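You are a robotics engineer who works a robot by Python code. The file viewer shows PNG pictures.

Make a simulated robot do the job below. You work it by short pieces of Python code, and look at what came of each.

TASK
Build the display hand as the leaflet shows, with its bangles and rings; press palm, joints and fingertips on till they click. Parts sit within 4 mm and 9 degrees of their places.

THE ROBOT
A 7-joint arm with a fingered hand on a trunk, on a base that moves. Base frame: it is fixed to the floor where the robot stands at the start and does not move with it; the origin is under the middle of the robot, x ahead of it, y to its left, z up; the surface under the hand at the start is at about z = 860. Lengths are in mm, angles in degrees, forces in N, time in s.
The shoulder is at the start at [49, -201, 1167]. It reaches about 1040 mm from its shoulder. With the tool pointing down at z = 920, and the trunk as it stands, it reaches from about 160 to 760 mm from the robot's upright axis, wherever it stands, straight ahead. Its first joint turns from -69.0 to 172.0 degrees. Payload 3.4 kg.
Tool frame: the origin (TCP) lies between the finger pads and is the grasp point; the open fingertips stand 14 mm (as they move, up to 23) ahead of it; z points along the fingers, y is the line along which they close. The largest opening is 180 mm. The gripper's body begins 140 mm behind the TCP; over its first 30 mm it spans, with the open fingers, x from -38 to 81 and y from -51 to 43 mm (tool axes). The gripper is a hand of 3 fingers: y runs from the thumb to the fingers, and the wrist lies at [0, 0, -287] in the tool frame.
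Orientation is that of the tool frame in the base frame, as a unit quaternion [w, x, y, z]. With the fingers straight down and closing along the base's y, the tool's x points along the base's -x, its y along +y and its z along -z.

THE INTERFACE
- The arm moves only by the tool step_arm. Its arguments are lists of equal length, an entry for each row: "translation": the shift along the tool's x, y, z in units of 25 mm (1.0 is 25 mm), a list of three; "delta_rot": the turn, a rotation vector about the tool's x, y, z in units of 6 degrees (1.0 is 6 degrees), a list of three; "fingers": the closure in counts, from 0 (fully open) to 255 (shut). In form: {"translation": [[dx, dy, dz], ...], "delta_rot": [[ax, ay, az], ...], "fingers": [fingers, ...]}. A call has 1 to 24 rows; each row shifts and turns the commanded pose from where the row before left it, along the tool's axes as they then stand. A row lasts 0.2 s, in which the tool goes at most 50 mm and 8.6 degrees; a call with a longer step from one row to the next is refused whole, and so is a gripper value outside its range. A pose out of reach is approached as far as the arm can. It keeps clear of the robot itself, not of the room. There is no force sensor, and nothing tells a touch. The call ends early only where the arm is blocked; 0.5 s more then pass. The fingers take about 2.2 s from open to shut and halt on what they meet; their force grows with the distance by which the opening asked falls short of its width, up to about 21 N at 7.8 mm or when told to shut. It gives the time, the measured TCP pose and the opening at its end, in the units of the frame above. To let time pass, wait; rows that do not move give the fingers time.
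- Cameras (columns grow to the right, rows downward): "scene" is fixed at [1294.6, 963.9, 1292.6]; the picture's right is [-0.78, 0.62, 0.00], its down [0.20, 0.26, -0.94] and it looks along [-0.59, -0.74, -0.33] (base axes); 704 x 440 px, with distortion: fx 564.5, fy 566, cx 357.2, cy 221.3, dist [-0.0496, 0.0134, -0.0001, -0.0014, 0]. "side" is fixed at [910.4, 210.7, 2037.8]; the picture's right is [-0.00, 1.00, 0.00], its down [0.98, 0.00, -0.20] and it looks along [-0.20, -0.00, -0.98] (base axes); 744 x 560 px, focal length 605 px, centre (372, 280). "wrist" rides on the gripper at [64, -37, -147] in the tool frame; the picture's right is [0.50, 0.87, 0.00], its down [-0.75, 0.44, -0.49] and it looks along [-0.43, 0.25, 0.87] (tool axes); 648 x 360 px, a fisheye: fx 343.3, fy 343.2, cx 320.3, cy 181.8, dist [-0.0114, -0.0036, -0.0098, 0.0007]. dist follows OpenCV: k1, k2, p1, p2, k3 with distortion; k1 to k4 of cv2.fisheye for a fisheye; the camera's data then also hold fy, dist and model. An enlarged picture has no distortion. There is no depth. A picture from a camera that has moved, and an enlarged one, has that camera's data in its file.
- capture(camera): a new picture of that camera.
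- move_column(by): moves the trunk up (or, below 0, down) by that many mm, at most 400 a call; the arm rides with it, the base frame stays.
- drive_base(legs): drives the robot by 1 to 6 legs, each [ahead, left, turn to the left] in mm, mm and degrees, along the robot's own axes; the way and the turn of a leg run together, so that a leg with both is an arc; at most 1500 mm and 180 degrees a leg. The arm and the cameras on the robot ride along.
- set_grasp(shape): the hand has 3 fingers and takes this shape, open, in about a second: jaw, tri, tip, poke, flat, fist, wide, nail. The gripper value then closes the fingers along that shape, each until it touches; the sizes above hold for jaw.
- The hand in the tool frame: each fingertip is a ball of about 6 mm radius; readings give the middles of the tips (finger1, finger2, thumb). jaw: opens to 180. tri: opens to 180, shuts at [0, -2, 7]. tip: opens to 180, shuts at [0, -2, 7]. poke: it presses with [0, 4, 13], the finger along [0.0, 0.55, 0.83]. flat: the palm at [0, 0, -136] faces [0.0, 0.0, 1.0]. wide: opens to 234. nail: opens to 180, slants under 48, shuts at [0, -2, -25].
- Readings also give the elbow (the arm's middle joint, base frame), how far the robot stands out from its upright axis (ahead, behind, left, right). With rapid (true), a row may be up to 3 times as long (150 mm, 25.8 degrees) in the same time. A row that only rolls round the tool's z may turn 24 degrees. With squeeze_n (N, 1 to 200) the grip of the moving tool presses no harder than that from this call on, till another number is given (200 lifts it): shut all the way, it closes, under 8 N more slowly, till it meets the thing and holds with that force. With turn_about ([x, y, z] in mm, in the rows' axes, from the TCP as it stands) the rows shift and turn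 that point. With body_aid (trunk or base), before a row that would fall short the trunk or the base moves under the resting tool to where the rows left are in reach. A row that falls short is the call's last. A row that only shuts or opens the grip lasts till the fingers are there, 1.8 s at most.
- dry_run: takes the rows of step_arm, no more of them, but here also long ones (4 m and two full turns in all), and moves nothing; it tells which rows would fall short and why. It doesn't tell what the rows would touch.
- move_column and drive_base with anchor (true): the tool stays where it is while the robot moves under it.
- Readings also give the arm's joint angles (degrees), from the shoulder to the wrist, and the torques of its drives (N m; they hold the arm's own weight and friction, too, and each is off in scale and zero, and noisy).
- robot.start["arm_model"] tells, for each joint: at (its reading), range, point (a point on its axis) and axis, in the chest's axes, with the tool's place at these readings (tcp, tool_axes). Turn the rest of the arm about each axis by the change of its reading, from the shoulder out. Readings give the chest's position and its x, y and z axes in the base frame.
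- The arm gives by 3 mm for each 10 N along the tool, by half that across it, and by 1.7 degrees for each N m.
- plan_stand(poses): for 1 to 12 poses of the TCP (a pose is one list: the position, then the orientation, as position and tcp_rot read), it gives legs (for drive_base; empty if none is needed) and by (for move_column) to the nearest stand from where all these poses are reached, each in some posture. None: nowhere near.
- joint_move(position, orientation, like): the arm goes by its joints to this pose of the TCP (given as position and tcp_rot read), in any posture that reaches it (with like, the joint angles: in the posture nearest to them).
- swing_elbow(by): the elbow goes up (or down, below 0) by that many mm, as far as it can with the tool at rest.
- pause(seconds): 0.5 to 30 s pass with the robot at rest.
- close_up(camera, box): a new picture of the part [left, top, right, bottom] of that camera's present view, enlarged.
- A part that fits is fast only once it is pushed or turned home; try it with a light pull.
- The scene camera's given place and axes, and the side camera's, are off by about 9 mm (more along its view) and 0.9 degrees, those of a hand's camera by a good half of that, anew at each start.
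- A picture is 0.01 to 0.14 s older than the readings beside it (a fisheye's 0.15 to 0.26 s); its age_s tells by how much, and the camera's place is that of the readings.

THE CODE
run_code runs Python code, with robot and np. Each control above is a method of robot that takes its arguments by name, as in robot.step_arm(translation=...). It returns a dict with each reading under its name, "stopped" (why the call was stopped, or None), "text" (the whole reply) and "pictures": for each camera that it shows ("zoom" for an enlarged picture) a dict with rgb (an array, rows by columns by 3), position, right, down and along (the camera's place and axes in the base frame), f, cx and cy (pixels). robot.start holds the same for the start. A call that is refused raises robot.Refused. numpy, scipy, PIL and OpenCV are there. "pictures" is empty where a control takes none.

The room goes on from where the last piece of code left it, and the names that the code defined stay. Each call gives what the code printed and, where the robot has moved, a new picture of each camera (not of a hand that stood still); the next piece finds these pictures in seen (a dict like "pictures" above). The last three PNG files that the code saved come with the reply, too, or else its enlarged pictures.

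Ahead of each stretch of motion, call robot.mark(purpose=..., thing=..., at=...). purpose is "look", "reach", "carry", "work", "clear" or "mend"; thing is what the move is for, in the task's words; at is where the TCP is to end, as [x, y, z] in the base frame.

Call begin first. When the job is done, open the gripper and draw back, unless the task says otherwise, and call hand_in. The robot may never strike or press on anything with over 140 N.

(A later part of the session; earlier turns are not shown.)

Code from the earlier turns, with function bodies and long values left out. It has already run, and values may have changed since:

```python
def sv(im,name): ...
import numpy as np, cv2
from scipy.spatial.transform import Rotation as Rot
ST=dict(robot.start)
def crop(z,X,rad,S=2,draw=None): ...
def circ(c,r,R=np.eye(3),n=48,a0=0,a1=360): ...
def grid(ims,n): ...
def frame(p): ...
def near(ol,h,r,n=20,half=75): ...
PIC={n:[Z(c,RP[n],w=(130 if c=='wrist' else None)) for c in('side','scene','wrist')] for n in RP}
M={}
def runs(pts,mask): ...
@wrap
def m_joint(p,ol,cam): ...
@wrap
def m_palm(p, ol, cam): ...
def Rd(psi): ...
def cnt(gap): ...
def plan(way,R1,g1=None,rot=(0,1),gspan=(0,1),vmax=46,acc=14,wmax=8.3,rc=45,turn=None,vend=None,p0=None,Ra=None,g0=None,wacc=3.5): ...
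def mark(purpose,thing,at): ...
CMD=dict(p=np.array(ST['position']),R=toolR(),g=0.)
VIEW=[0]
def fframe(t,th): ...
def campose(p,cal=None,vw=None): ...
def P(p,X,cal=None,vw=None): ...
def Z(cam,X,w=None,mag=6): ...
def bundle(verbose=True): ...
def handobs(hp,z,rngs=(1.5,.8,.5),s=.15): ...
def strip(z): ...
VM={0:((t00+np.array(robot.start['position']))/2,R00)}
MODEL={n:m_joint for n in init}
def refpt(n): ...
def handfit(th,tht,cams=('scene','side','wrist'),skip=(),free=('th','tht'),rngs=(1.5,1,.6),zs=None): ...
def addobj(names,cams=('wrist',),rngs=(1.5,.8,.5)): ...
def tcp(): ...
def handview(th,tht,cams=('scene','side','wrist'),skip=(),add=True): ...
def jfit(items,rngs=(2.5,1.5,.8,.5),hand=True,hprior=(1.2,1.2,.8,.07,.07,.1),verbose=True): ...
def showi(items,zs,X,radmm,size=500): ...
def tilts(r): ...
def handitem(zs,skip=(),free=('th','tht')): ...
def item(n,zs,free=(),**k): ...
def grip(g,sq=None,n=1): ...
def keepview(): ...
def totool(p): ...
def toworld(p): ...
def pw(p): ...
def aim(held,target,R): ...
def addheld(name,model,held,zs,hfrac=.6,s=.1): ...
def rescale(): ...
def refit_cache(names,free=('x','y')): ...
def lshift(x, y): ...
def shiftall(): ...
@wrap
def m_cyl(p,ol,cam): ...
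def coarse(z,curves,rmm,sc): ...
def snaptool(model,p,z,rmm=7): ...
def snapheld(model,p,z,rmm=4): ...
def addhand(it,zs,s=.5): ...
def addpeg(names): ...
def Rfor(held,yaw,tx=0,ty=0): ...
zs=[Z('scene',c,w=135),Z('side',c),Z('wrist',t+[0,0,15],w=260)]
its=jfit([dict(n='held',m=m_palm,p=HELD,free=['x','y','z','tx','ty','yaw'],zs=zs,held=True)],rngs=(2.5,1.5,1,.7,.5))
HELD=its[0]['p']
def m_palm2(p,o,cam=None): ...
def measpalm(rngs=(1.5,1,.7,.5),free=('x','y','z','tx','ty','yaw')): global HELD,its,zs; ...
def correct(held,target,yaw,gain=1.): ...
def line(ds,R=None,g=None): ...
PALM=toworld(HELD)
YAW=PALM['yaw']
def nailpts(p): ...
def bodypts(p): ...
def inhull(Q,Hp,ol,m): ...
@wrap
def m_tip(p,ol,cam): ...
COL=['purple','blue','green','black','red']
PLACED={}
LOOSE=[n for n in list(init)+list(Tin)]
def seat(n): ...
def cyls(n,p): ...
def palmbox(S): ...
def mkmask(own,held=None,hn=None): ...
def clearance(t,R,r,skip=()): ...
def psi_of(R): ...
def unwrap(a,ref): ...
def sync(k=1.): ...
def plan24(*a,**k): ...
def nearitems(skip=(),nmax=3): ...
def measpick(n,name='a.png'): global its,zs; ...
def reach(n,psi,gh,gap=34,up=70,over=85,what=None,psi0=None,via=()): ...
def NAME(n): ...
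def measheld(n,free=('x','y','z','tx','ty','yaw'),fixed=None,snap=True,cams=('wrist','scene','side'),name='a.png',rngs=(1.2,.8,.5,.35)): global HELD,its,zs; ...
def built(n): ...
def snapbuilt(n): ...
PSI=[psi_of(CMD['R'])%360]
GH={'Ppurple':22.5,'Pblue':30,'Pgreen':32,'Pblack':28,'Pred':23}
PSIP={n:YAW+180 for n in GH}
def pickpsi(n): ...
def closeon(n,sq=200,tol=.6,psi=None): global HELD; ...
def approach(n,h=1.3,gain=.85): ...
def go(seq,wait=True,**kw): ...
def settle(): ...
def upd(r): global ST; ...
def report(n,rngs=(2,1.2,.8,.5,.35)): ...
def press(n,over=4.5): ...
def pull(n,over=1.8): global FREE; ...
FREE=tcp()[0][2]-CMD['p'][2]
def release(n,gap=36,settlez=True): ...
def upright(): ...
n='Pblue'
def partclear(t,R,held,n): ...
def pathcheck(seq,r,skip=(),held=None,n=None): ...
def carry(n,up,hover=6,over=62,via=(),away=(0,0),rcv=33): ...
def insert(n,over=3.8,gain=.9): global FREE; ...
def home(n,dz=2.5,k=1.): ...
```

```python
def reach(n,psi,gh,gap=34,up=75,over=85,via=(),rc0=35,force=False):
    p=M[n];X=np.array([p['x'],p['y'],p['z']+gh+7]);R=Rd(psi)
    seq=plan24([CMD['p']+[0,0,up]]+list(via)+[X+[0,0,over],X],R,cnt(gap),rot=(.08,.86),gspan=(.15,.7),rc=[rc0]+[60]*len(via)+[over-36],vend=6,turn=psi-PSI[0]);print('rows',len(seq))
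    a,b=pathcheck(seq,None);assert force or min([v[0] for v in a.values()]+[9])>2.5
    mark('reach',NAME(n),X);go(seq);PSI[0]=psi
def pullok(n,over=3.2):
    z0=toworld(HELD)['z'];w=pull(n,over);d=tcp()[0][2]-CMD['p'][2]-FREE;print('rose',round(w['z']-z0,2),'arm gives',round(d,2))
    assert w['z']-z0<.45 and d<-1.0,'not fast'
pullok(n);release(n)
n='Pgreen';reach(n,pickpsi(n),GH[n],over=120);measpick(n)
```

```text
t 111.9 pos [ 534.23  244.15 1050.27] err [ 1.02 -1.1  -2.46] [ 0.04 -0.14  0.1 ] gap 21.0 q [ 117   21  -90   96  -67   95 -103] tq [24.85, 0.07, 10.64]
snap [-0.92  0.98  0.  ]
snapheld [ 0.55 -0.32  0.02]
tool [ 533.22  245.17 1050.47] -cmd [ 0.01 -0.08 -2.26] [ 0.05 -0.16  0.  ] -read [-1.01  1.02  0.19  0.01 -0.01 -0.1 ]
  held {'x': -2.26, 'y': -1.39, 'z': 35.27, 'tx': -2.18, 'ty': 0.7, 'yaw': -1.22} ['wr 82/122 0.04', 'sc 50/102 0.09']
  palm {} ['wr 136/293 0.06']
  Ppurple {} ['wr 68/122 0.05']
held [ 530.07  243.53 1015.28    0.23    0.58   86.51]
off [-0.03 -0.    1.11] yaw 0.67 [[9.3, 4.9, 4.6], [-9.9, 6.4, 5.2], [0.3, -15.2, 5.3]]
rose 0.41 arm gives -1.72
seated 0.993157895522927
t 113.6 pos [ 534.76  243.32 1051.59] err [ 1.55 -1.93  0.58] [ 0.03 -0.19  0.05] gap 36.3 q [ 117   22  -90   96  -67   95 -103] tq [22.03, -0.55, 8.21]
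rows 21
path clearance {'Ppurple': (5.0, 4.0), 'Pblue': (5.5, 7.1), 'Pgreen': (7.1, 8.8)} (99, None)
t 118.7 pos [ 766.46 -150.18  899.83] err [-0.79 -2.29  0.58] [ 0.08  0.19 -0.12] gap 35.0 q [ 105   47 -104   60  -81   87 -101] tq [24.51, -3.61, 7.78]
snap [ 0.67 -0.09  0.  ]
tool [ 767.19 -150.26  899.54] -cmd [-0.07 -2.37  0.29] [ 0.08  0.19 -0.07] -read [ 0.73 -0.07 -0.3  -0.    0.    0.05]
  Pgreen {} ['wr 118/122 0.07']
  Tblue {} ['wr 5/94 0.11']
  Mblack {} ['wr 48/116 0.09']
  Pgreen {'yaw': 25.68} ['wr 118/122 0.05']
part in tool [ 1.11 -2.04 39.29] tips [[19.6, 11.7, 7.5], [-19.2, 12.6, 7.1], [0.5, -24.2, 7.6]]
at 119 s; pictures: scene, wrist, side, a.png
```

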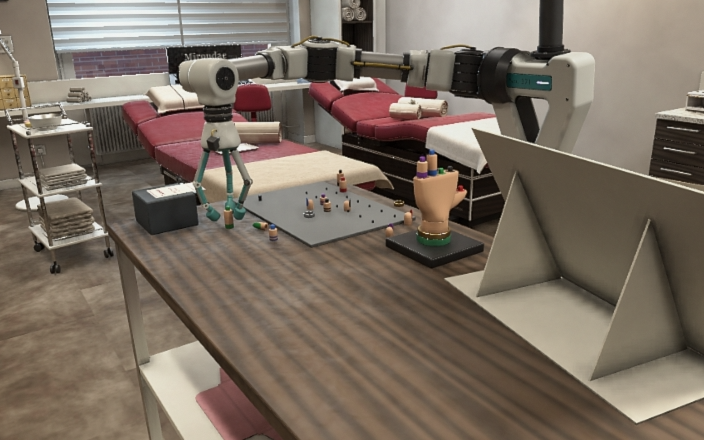

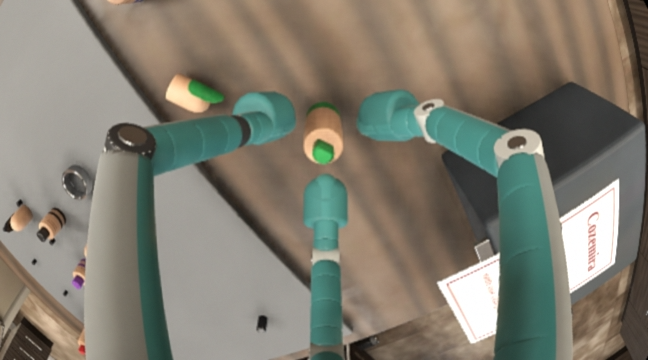

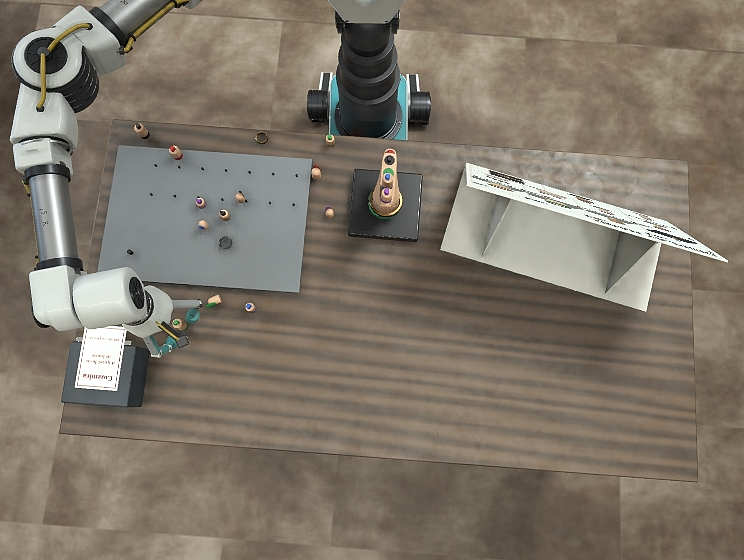

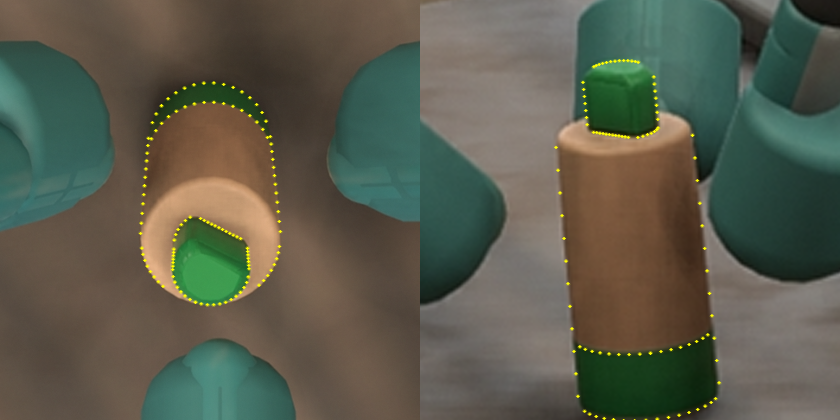

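```python
def checkplaced(names,store=True,name='b.png'):
    out=[];c=np.mean([frame(PLACED[k])[0]+[0,0,15] for k in names],0);zz=[Z('scene',c),Z('side',c)]
    for k in names:
        it=jfit([dict(n=k,m=MODEL[k],p=PLACED[k],free=['x','y','z'],zs=zz,mask=mkmask(k))],rngs=(1,.6,.4),hand=False,verbose=False)[0];out.append(it)
        print(k,'off',frame(it['p'])[0]-(seat(k) if k[0]!='R' else 0))
        if store: PLACED[k]['z']=it['p']['z']
    sv(grid([crop(zz[0],c,150,2.5)],1),name)
checkplaced(['Ppurple','Pblue'])
closeon(n,sq=16);w=measheld(n,fixed=lambda zs:nearitems([n],1))
w=carry(n,up=190,over=68,away=(-1.2,0))
```

```text
Ppurple off [-0.28  0.31  1.01]
Pblue off [ 0.19 -0.16  1.16]
shift [0.06 2.01 0.  ]
t 121.1 pos [ 767.72 -148.66  899.41] err [ 0.41 -2.78  0.16] [ 0.13  0.06 -0.03] gap 22.0 q [ 105   46 -104   60  -81   87 -101] tq [24.68, -3.61, 7.78]
[[11.5, 7.4, 6.5], [-10.0, 6.4, 5.9], [-0.4, -12.8, 5.0]]
snapheld [-0.12  0.42 -0.  ]
tool [ 768.02 -148.51  899.49] -cmd [ 0.7  -2.63  0.24] [ 0.12  0.06 -0.05] -read [ 0.29  0.15  0.08 -0.   -0.   -0.02]
  held {'x': 0.11, 'y': -0.99, 'z': 37.81, 'tx': 1.45, 'ty': 0.37, 'yaw': 7.38} ['wr 83/121 0.04', 'sc 67/101 0.17']
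  Tblue {} ['wr 38/94 0.13']
held [ 767.68 -147.48  861.68    1.14    0.96   33.04]
rows 22 psi 256.51727391219777
path clearance {'Pblue': (5.5, 0.7)} (5.6, 'Pblue')
t 126.4 pos [ 504.65  244.64 1067.98] err [-0.24 -0.25  1.  ] [ 0.25  0.13 -0.32] gap 21.3 q [121  22 -91 102 -66  93 -86] tq [20.59, -1.29, 7.89]
snap [-1.19  0.42  0.  ]
snapheld [ 3.07 -0.45  0.02]
tool [ 503.59  245.04 1067.82] -cmd [-1.3   0.15  0.84] [ 0.24  0.11 -0.34] -read [-1.06  0.4  -0.16 -0.01 -0.02 -0.01]
  held {'x': 1.17, 'y': -0.96, 'z': 39.7, 'tx': 1.17, 'ty': 2.36, 'yaw': 17.49} ['wr 93/121 0.06', 'sc 60/103 0.11']
  palm {} ['wr 99/220 0.04']
  Ppurple {} ['wr 67/122 0.07']
  Pblue {} ['wr 38/122 0.16']
held [ 503.79  246.63 1028.12   -1.77    0.24   95.59]
off [-2.25  1.34 13.96] yaw 9.75 [[12.8, 6.3, 6.0], [-8.9, 6.5, 5.4], [0.1, -13.9, 6.3]]
at 126 s; pictures: scene, wrist, side, b.png, a.png
```

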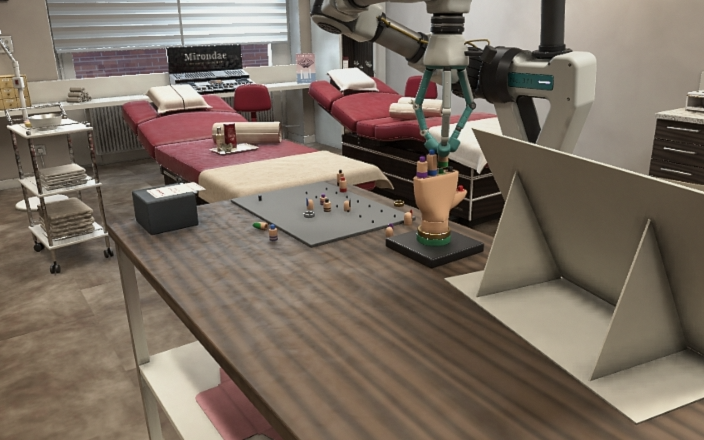

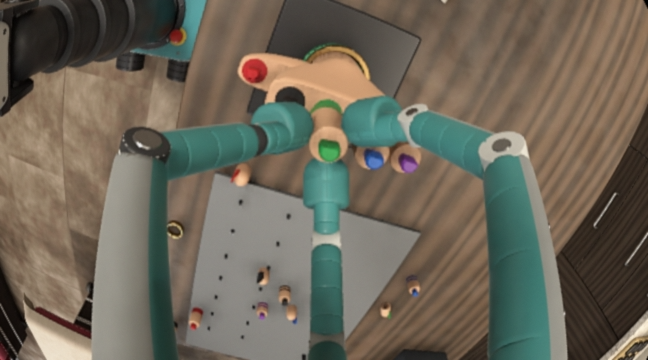

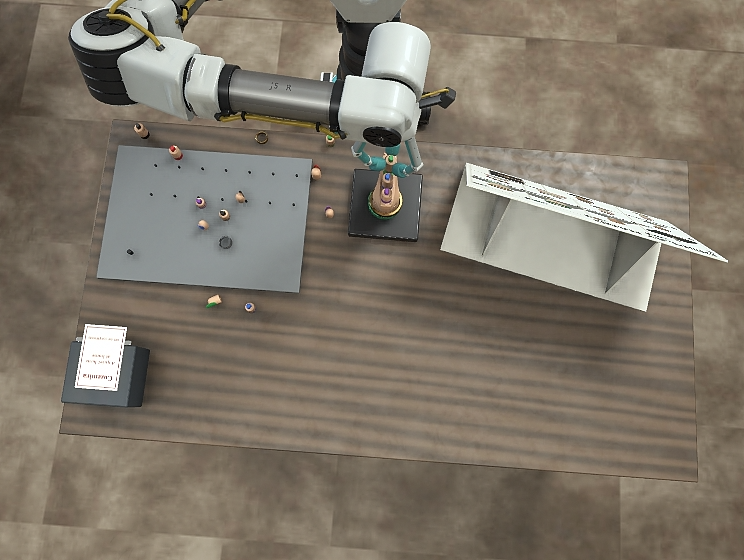

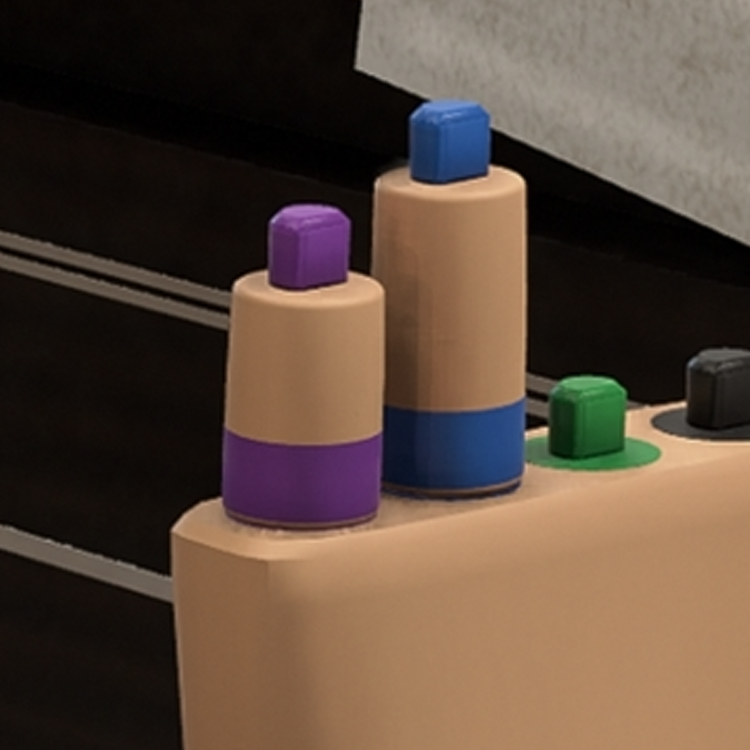

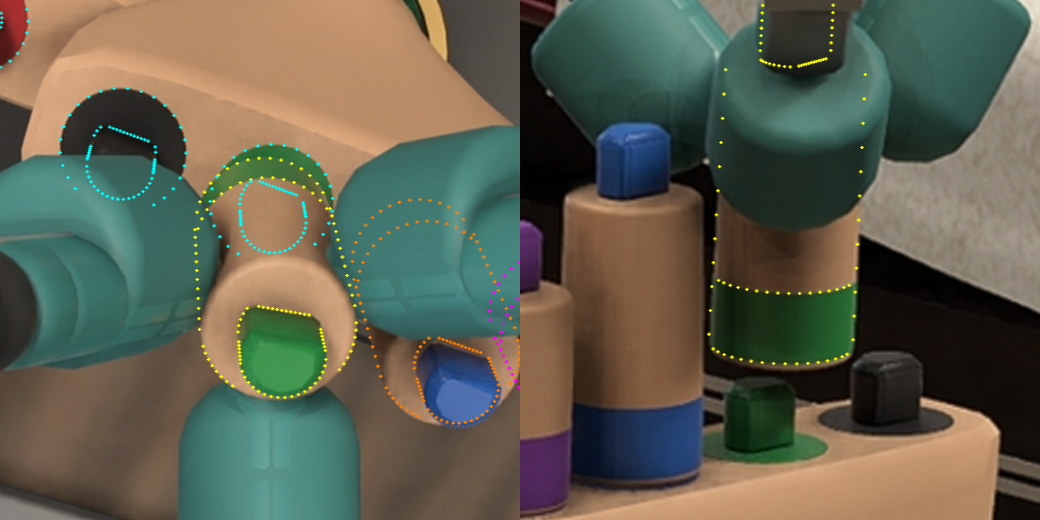

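```python
def inspect(names,name='a.png',cams=('wrist','scene','side'),hn=None):
    c=np.mean([frame(PLACED[k])[0]+[0,0,20] for k in names],0);zz=[Z(k,c,w=170 if k=='wrist' else None) for k in cams];I=[]
    for k in names:
        it=jfit([dict(n=k,m=MODEL[k],p=PLACED[k],free=['x','y','z','tx','ty','yaw'],zs=zz,mask=mkmask(k,HELD if hn else None,hn))],rngs=(1.5,1,.6,.4),hand=False)[0];I.append(it)
        print(k,'off',frame(it['p'])[0]-seat(k))
    sv(grid(showi(I,zz,c,38,600),3),name);return I
I=inspect(['Ppurple','Pblue'],hn=n)
```

```text
Ppurple {'x': 554.04, 'y': 241.82, 'z': 1015.13, 'tx': -0.59, 'ty': -0.48, 'yaw': 85.3} ['wr 59/122 0.18', 'sc 102/102 0.07', 'si 112/115 0.06']
Ppurple off [-0.1   0.04  0.96]
  Pblue {'x': 529.94, 'y': 243.69, 'z': 1015.52, 'tx': 0.55, 'ty': 0.71, 'yaw': 82.97} ['wr 61/122 0.11', 'sc 64/102 0.10', 'si 95/116 0.08']
Pblue off [-0.15  0.15  1.35]
at 126 s; pictures: a.png
```

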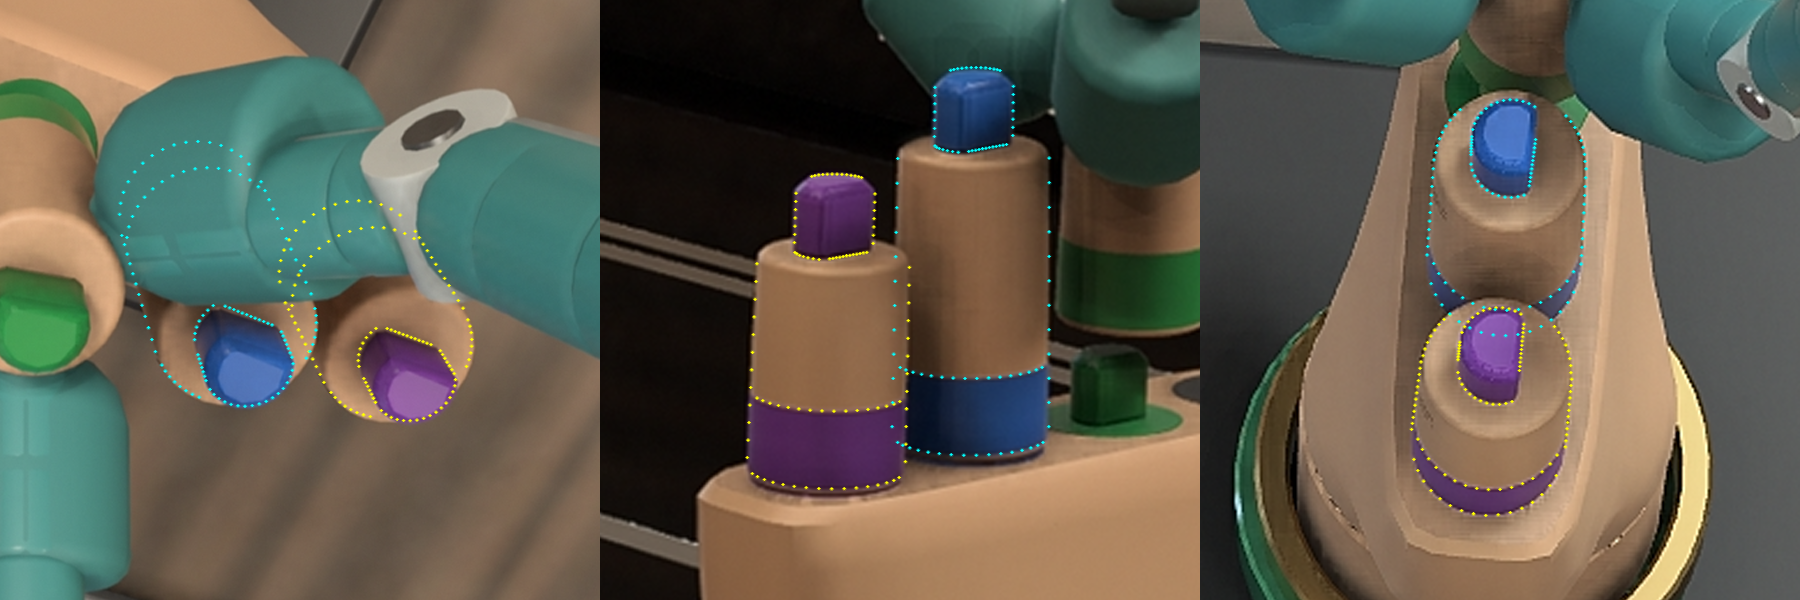

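```python
def stack(cam,X,radmm,size,n=8):
    acc=[];rng=np.random.default_rng(1)
    for i in range(n):
        z=Z(cam,X+rng.normal(0,4,3),w=({'scene':117,'side':124,'wrist':108}[cam]+i%4));o,R,_=campose(z);sc=z['f']/((X-o)@R[:,2]);uv=P(z,X)[0];S=size/(2*radmm*sc)
        Mx=np.array([[S,0,size/2-.5-(uv[0]-.5)*S],[0,S,size/2-.5-(uv[1]-.5)*S]]);acc.append(cv2.warpAffine(z['rgb'].astype(np.float32),Mx,(size,size),flags=cv2.INTER_CUBIC))
    return np.clip(np.mean(acc,0),0,255)
im=np.hstack([stack('scene',seat(k)+[0,0,3],13,560) for k in('Ppurple','Pblue')])[120:480]
sv(np.clip(im*1.7,0,255).astype(np.uint8),'a.png')
for k in('Ppurple','Pblue'):
    zz=[Z('scene',seat(k)+[0,0,20])]
    for mm,lab in((lambda p,o,c:m_joint(p,o,c)[-4:-2],'bands'),(lambda p,o,c:m_joint(p,o,c)[:-4],'peg')):
        q=jfit([dict(m=mm,p=PLACED[k],free=['z'],zs=zz,mask=mkmask(k,HELD,n))],rngs=(.6,.4,.3),hand=False,verbose=False)[0]['p']
        q0=jfit([dict(m=mm,p=M[k],free=['z'],zs=PIC[k][1:2])],rngs=(.6,.4,.3),hand=False,verbose=False)[0]['p']
        print(k,lab,round(q['z']-seat(k)[2],2),'on table',round(q0['z']-M[k]['z'],2))
```

```text
Ppurple bands 0.98 on table -0.13
Ppurple peg 0.98 on table 0.01
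Pblue bands 1.31 on table 0.24
Pblue peg 1.07 on table -0.02
at 126 s; pictures: a.png
```

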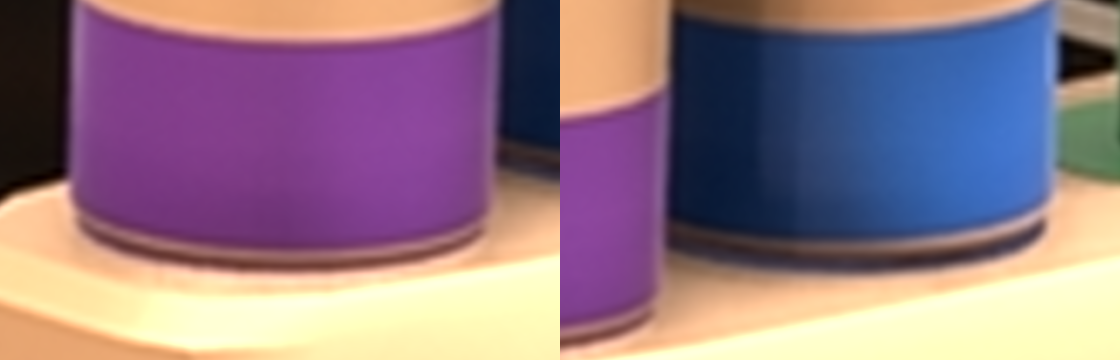

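```python
def approach(n,h=1.5,gain=.9,dyaw=0):
    X,R=correct(HELD,seat(n)+[0,0,9+h],YAW+dyaw,1.)
    w=toworld(HELD);e=seat(n)-frame(w)[0];X=X-(1-gain)*np.array([e[0],e[1],0])
    t,Rn=tcp();print('at seat',clearance(t+X-CMD['p']-[0,0,9+h],R,HELD['r0']+4.5,[n]))
    mark('carry',NAME(n),X);go(plan([X],R,acc=4));PSI[0]=unwrap(psi_of(R),PSI[0]);return report(n)
def built(n):
    def f(zs):
        z=Z('wrist',(seat(n) if n[0]!='R' else tcp()[0]-[0,0,30]),w=300);which=[k for k in range(5) if 'P'+COL[k] not in PLACED]
        F=[dict(n='palm',m=m_palm,p=dict(PALM,which=which),zs=[z],mask=mkmask('palm',HELD,n))] if which else []
        F+=[dict(n=k,m=MODEL[k],p=q,zs=[z],mask=mkmask(k,HELD,n)) for k,q in PLACED.items() if k[0]!='R']
        return F
    return f
def snapbuilt(n):
    F=built(n)(None);z=F[0]['zs'][0];o=campose(z)[0];cs=[]
    for it in F:
        for c in it['m'](it['p'],o,'wrist'): cs+=runs(c,it['mask'](z,c))
    snaptool(lambda *a:cs,None,z,4)
w=approach(n,dyaw=2.5)
```

```text
at seat {'Ppurple': (22.2, 14.4), 'Pblue': (-0.7, -5.7)}
t 128.0 pos [ 506.23  241.81 1064.29] err [-0.16 -0.71  0.84] [ 0.01  0.42 -0.06] gap 21.5 q [121  23 -92 103 -66  91 -79] tq [20.62, -1.47, 7.93]
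snap [-1.13  1.39  0.  ]
snapheld [-0.15 -0.26 -0.01]
tool [ 505.3   242.82 1063.66] -cmd [-1.1   0.3   0.21] [ 0.01  0.39 -0.11] -read [-0.94  1.01 -0.63 -0.   -0.03 -0.04]
  held {'x': 1.36, 'y': -0.85, 'z': 39.34, 'tx': 0.71, 'ty': 1.87, 'yaw': 17.12} ['wr 88/120 0.05', 'sc 40/102 0.09']
  palm {} ['wr 77/219 0.12']
  Ppurple {} ['wr 44/123 0.15']
  Pblue {} ['wr 38/123 0.19']
held [ 505.97  245.53 1024.39    0.08   -0.29   88.19]
off [-0.08  0.25 10.22] yaw 2.35 [[12.8, 6.3, 6.0], [-8.9, 6.5, 5.4], [0.1, -13.9, 6.3]]
at 128 s; pictures: scene, wrist, side, a.png
```

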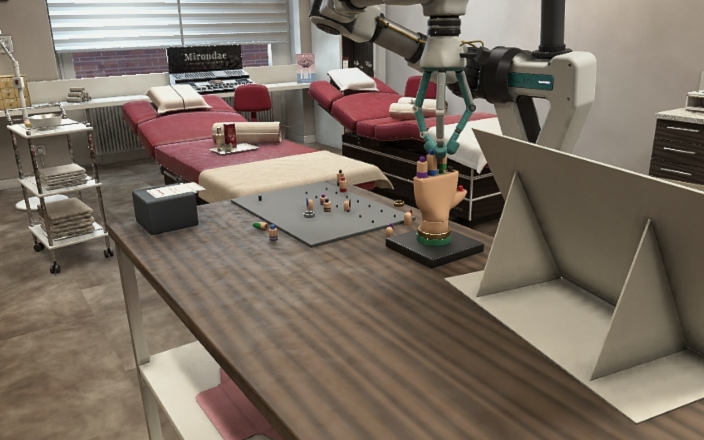

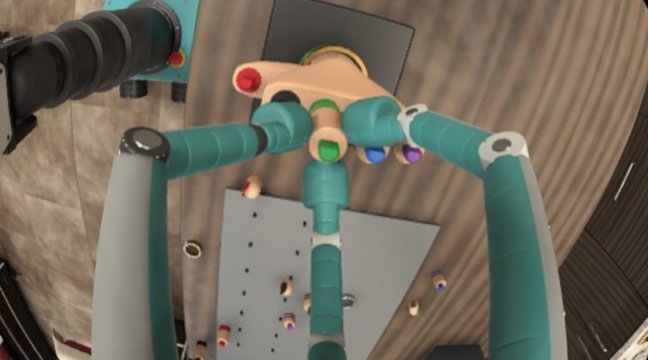

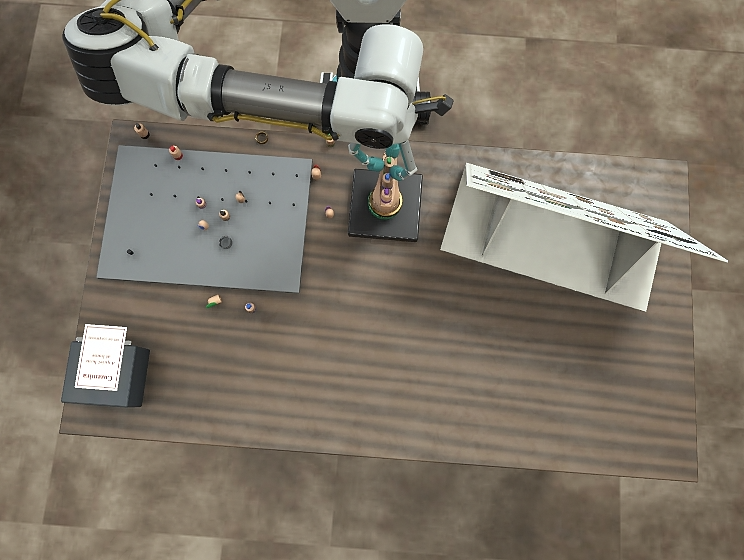

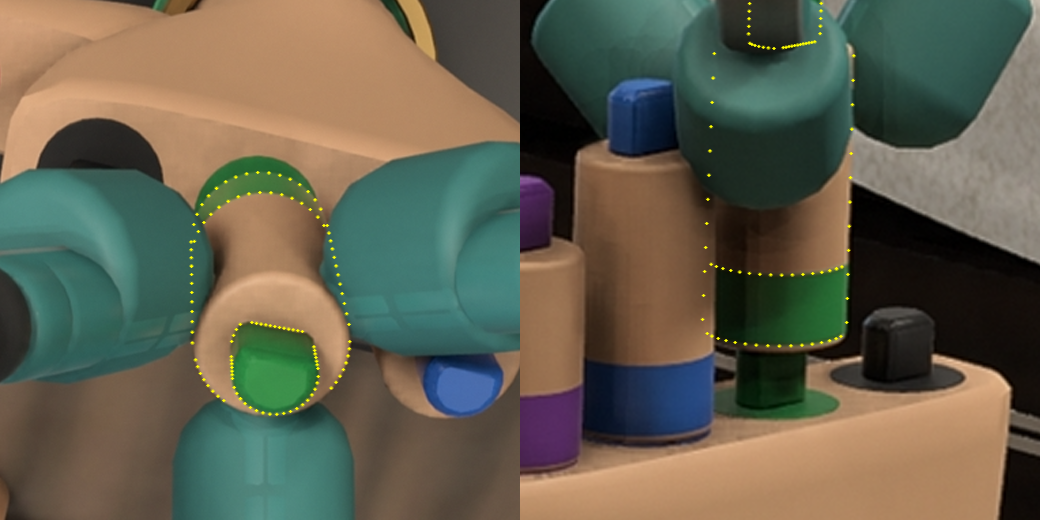

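```python
FREE=tcp()[0][2]-CMD['p'][2]
w=press(n,over=4.8)
```

```text
t 130.1 pos [ 505.93  241.81 1053.43] err [-0.46 -0.7   5.  ] [ 0.22  0.31 -0.14] gap 22.4 q [120  24 -92 104 -68  90 -79] tq [16.6, -1.84, 3.97]
snap [-1.16  1.12  0.  ]
snapheld [-0.67  0.75 -0.02]
tool [ 504.94  242.69 1052.4 ] -cmd [-1.46  0.17  3.97] [ 0.2   0.28 -0.16] -read [-0.99  0.88 -1.03 -0.01 -0.03 -0.01]
  held {'x': 1.12, 'y': -0.43, 'z': 38.8, 'tx': 1.0, 'ty': 1.33, 'yaw': 15.94} ['wr 87/121 0.05', 'sc 38/102 0.13']
  palm {} ['wr 51/220 0.14']
  Ppurple {} ['wr 47/123 0.15']
  Pblue {} ['wr 55/123 0.10']
held [ 505.99  245.14 1013.68    0.88   -0.31   86.97]
off [-0.06 -0.14 -0.48] yaw 1.14 [[12.9, 7.2, 5.4], [-8.9, 6.5, 5.4], [-0.6, -12.1, 5.4]]
at 130 s; pictures: scene, wrist, side, a.png
```

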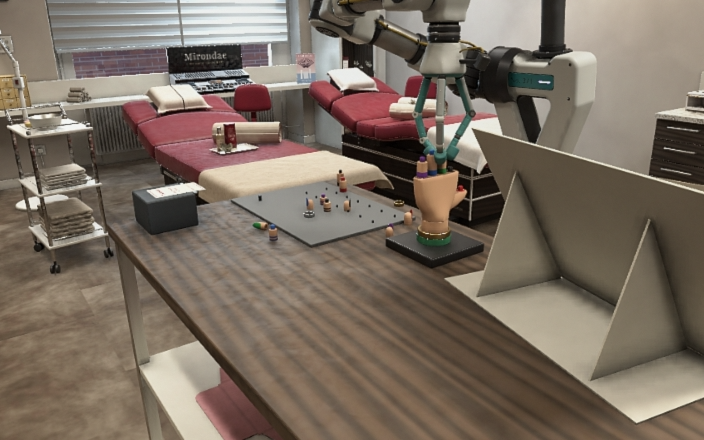

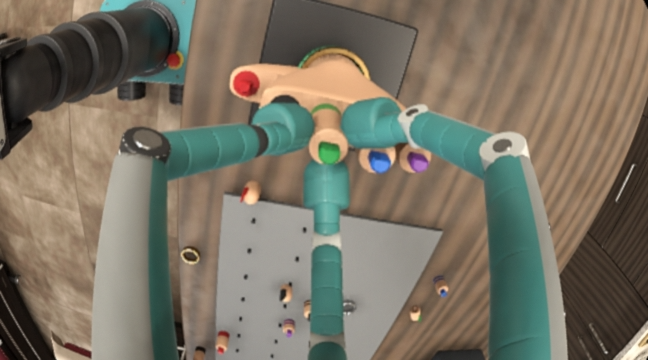

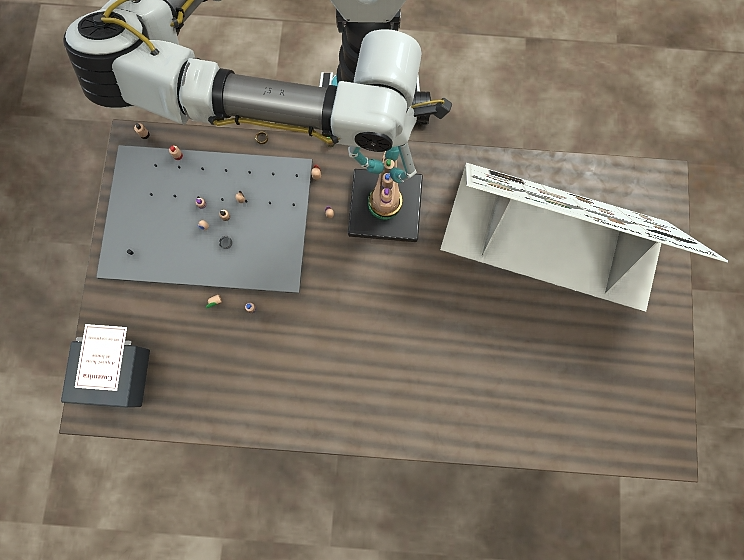

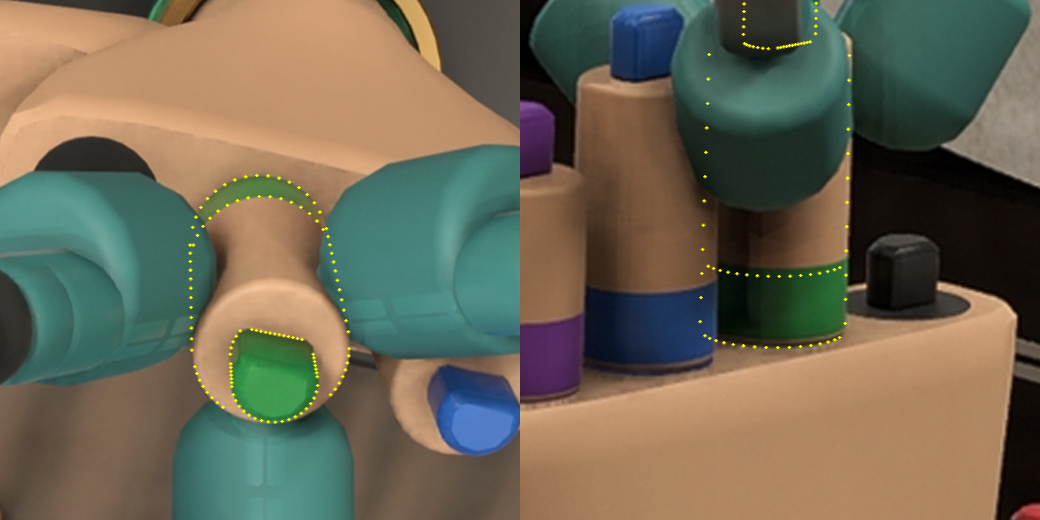

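```python
def fingercaps():
    t,R=tcp();A=[]
    for k,tp in enumerate(np.array(ST['fingertips'],float)):
        r=np.hypot(tp[0],tp[1]);th=tilts(r+1.5)[1 if k==2 else 0];F=fframe(tp,th);u=np.array([tp[0],tp[1],0])/r;tp=tp+u*1.2
        k1=tp-F[:,2]*34;k2=k1+u*(8 if k<2 else 14)+[0,0,-44];k3=u*30+[0,0,-137]
        A+=[(tp-F[:,2]*s,6.5) for s in(0,8)]+[(tp+F[:,0]*5.5-F[:,2]*s,11.5) for s in(4,9,13)]+[(tp-F[:,2]*s,7.5) for s in(22,28)]+[(k1,9)]+[(k1+(k2-k1)*f,8.5) for f in np.linspace(.15,1,6)]+[(k2+(k3-k2)*f,9) for f in np.linspace(.15,1,8)]
    return np.array([R@a[0]+t for a in A]),np.array([a[1] for a in A])
_mk=mkmask
def mkmask(own,held=None,hn=None):
    m0=_mk(own,held,hn)
    def mask(z,X):
        ok=m0(z,X)
        if z['cam']!='wrist' and z.get('view')==VIEW[0]:
            C,r=fingercaps();o=campose(z)[0];d=o-X;d/=np.linalg.norm(d,axis=1)[:,None];V=C[None]-X[:,None];s=(V*d[:,None]).sum(2)
            ok&=~((s>0)&(np.linalg.norm(V-s[...,None]*d[:,None],axis=2)<r[None])).any(1)
        return ok
    return mask
def m_bands(p,o,cam=None):
    c,R=frame(p);c0,R0_=frame(p.get('_fz',p));ol=(o-c0)@R0_
    return [k@R.T+c for k in [near(ol,.3,p['r0']-.15,24,55)]+[near(ol,p[b],p['r0']+(p['r1']-p['r0'])*p[b]/p['h']+.05,24,55) for b in p['bands']]]
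def seam(n,p=None,N=4,hn=None):
    p=dict(p or toworld(HELD));out=[]
    for i in range(N):
        z=Z('scene',frame(p)[0]+[i,-i,10],w=117+i);it=dict(m=m_bands,p=p,free=['z'],zs=[z],mask=mkmask(n,HELD if hn else None,hn))
        out.append(jfit([it],rngs=(1.6,.8,.4,.3),hand=False,verbose=False)[0]['p']['z'])
    return np.array(out)-seat(n)[2]
def measheld(n,free=('x','y','z','tx','ty','yaw'),fixed=None,snap=True,cams=('wrist','scene'),name='a.png',rngs=(1.2,.8,.5,.35)):
    global HELD,zs,its
    c=frame(toworld(HELD))[0];zs=[Z(k,c+[0,0,10],w=(200 if k=='wrist' else None)) for k in cams]
    if snap: HELD=snapheld(MODEL[n],HELD,zs[0],3.5)
    F=fixed(zs) if fixed else [];extra=[]
    def mw(p,o,cam):
        # the wrist view gets a free size, so that depth comes from the scene view
        if cam!='wrist': return MODEL[n](p,o,cam)
        return [o+(k-o)/(1+p['ws']/100)+(frame(p)[0]+frame(p)[1][:,2]*p['h']*.7-o)*(1-1/(1+p['ws']/100)) for k in MODEL[n](p,o,cam)]
    HELD.setdefault('ws',0.)
    its=jfit([dict(n='held',m=mw,p=HELD,free=list(free)+['ws'],zs=zs,held=True,mask=mkmask(n),prior=dict(z=1.5,tx=3,ty=3,ws=.6))]+F,rngs=rngs,hprior=(3,3,.4,.05,.05,.1),verbose=False)
    HELD=its[0]['p'];w=toworld(HELD);print('tool-cmd',tcp()[0]-CMD['p'],'tool-read',tcp()[0]-VM[VIEW[0]][0],'in hand',pw(HELD),round(HELD['ws'],2),'\nheld',pw(w))
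    sv(grid(showi(its,zs,c+[0,0,14],36,480),2),name);return w
w=report(n);print('seam',seam(n),'purple',seam('Ppurple',PLACED['Ppurple'],hn=n),'blue',seam('Pblue',PLACED['Pblue'],hn=n))
w=pull(n,3.6);print('seam',seam(n))
```

```text
snap [ 0.01 -0.01  0.  ]
snapheld [-0.04  0.14  0.  ]
tool-cmd [-1.46  0.29  4.56] tool-read [-1.    0.99 -0.44] in hand [ 1.22 -0.48 38.24  0.93  1.47 15.94] 0.02 
held [ 505.96  245.35 1014.83    0.72   -0.33   86.98]
off [-0.09  0.06  0.67] yaw 1.14 [[12.9, 7.2, 5.4], [-8.9, 6.5, 5.4], [-0.6, -12.1, 5.4]]
seam [0.68 0.74 0.73 0.76] purple [1.   0.89 0.99 0.89] blue [1.29 1.39 1.29 1.37]
t 131.8 pos [ 506.63  240.71 1055.13] err [ 0.23 -1.81 -1.26] [-0.14  0.44 -0.11] gap 21.0 q [120  24 -92 104 -67  90 -79] tq [22.43, 0.4, 9.21]
snap [-0.57  1.23  0.  ]
snapheld [ 0.48 -0.87  0.  ]
tool-cmd [-0.55 -0.43 -1.6 ] tool-read [-0.79  1.38 -0.34] in hand [ 1.82 -1.67 39.68  2.16  0.35 16.55] 0.07 
held [ 505.91  245.43 1015.17    1.84    0.6    87.62]
off [-0.13  0.14  1.  ] yaw 1.78 [[12.7, 7.7, 5.9], [-8.9, 6.5, 5.4], [0.8, -12.7, 5.8]]
seam [0.98 1.05 0.99 1.06]
at 132 s; pictures: scene, wrist, side, a.png
```

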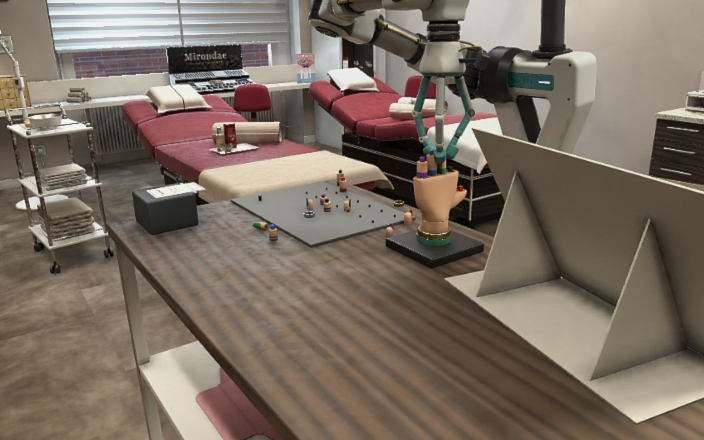

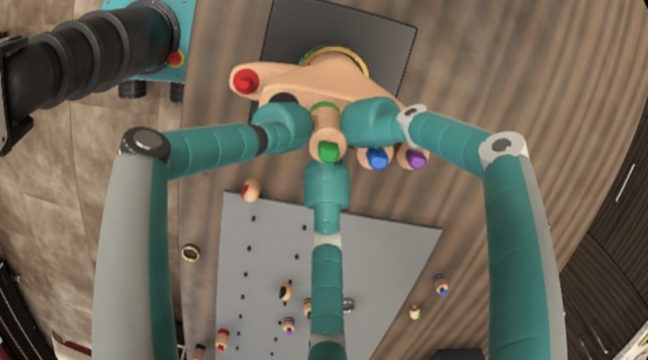

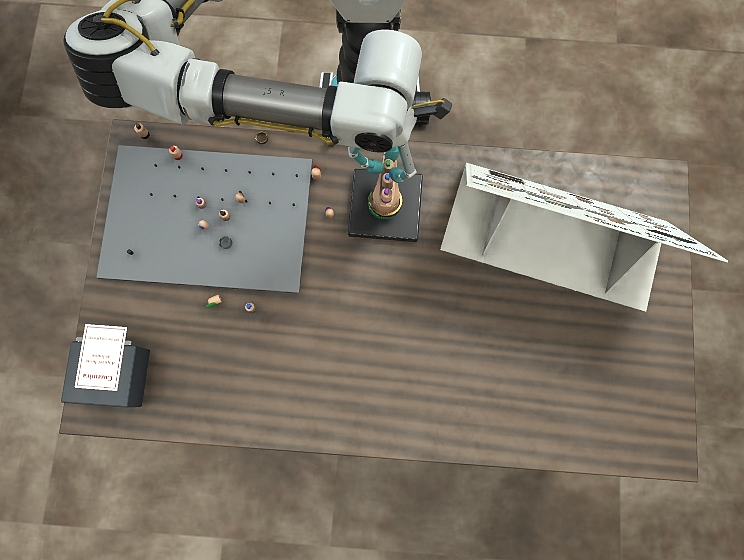

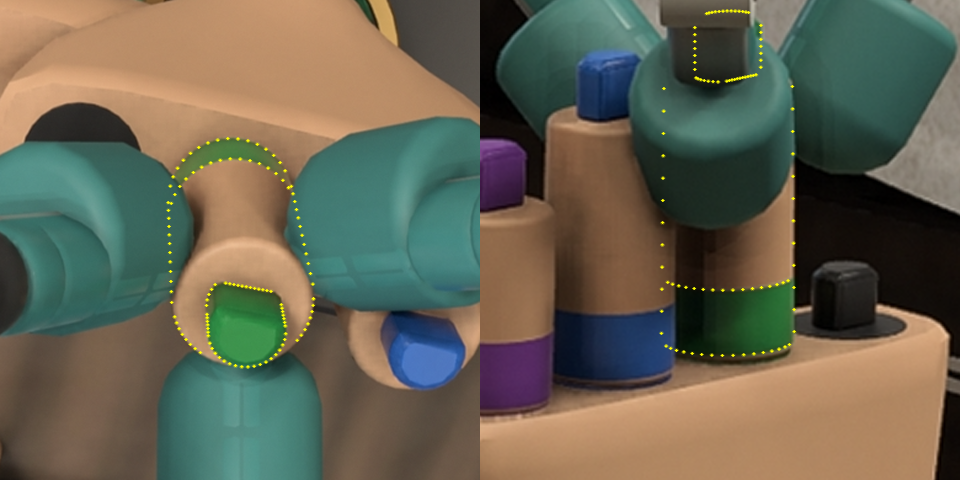

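```python
def release(n,gap=36,psi=None):
    w=toworld(HELD);s=seat(n);t=tcp()[0];d=np.array([w['x']-t[0],w['y']-t[1],0])*.8
    w.update(x=s[0],y=s[1],z=w['z']-.1,tx=0,ty=0,yaw=YAW);w.pop('ws',None);PLACED[n]=w
    dz=t[2]-CMD['p'][2]-FREE;X=CMD['p']+[0,0,dz];R=CMD['R'];wd=2*w['r0'];R2=R
    if psi is not None: R2=Rot.from_euler('z',psi-PSI[0],degrees=True).as_matrix()@R;PSI[0]=psi
    Rm=Rot.from_rotvec(.5*Rot.from_matrix(R2@R.T).as_rotvec()).as_matrix()@R
    mark('clear',NAME(n),X+[0,0,50]);go([(X,R,CMD['g']),(X,R,cnt(wd+5)),(X+d*.6,Rm,cnt(wd+8)),(X+d,R2,cnt(wd+12)),(X+d+[0,0,2],R2,cnt(gap))],wait=False)
release(n,psi=262)
n='Pblack';reach(n,pickpsi(n),GH[n],over=110);measpick(n)
print([(k,seam(k,PLACED[k],2)) for k in PLACED])
I=inspect(list(PLACED),name='b.png',cams=('scene','side'))
```

```text
t 133.4 pos [ 507.1   243.18 1056.81] err [ 0.65 -2.01  0.23] [-0.05  0.27  0.  ] gap 35.9 q [120  23 -91 103 -67  91 -92] tq [20.16, -1.46, 7.83]
rows 24
path clearance {'Pblue': (7.6, 6.4), 'Pgreen': (7.6, 9.4), 'Pblack': (7.1, 8.8)} (99, None)
t 139.2 pos [ 369.83 -258.34  895.52] err [ 0.76 -1.18  0.27] [ 0.07 -0.01  0.01] gap 33.3 q [104 111 -93 124 -90  96 -10] tq [2.62, -4.63, 7.59]
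snap [-1.07 -2.56  0.  ]
tool [ 368.72 -260.88  895.11] -cmd [-0.35 -3.71 -0.14] [ 0.08 -0.01 -0.  ] -read [-1.12 -2.53 -0.41  0.    0.01 -0.01]
  Pblack {} ['wr 118/122 0.06']
  Pred {} ['wr 7/122 0.18']
  Pblack {'yaw': -70.7} ['wr 117/121 0.06']
part in tool [-3.23 -1.76 34.87] tips [[19.9, 10.9, 6.5], [-20.0, 12.0, 7.3], [0.0, -22.7, 7.1]]
[('Ppurple', array([0.99, 0.89])), ('Pblue', array([1.28, 1.37])), ('Pgreen', array([0.85, 0.91]))]
  Ppurple {'x': 554.03, 'y': 241.8, 'z': 1015.08, 'tx': -0.63, 'ty': -0.52, 'yaw': 87.49} ['sc 97/102 0.06', 'si 109/115 0.06']
Ppurple off [-0.11  0.01  0.92]
  Pblue {'x': 529.86, 'y': 243.67, 'z': 1015.29, 'tx': 0.69, 'ty': 0.91, 'yaw': 85.77} ['sc 86/102 0.12', 'si 98/116 0.06']
Pblue off [-0.24  0.13  1.13]
  Pgreen {'x': 506.0, 'y': 245.4, 'z': 1015.02, 'tx': 0.21, 'ty': 1.07, 'yaw': 87.82} ['sc 80/102 0.15', 'si 86/115 0.08']
Pgreen off [-0.04  0.12  0.86]
at 139 s; pictures: scene, wrist, side, a.png, b.png
```

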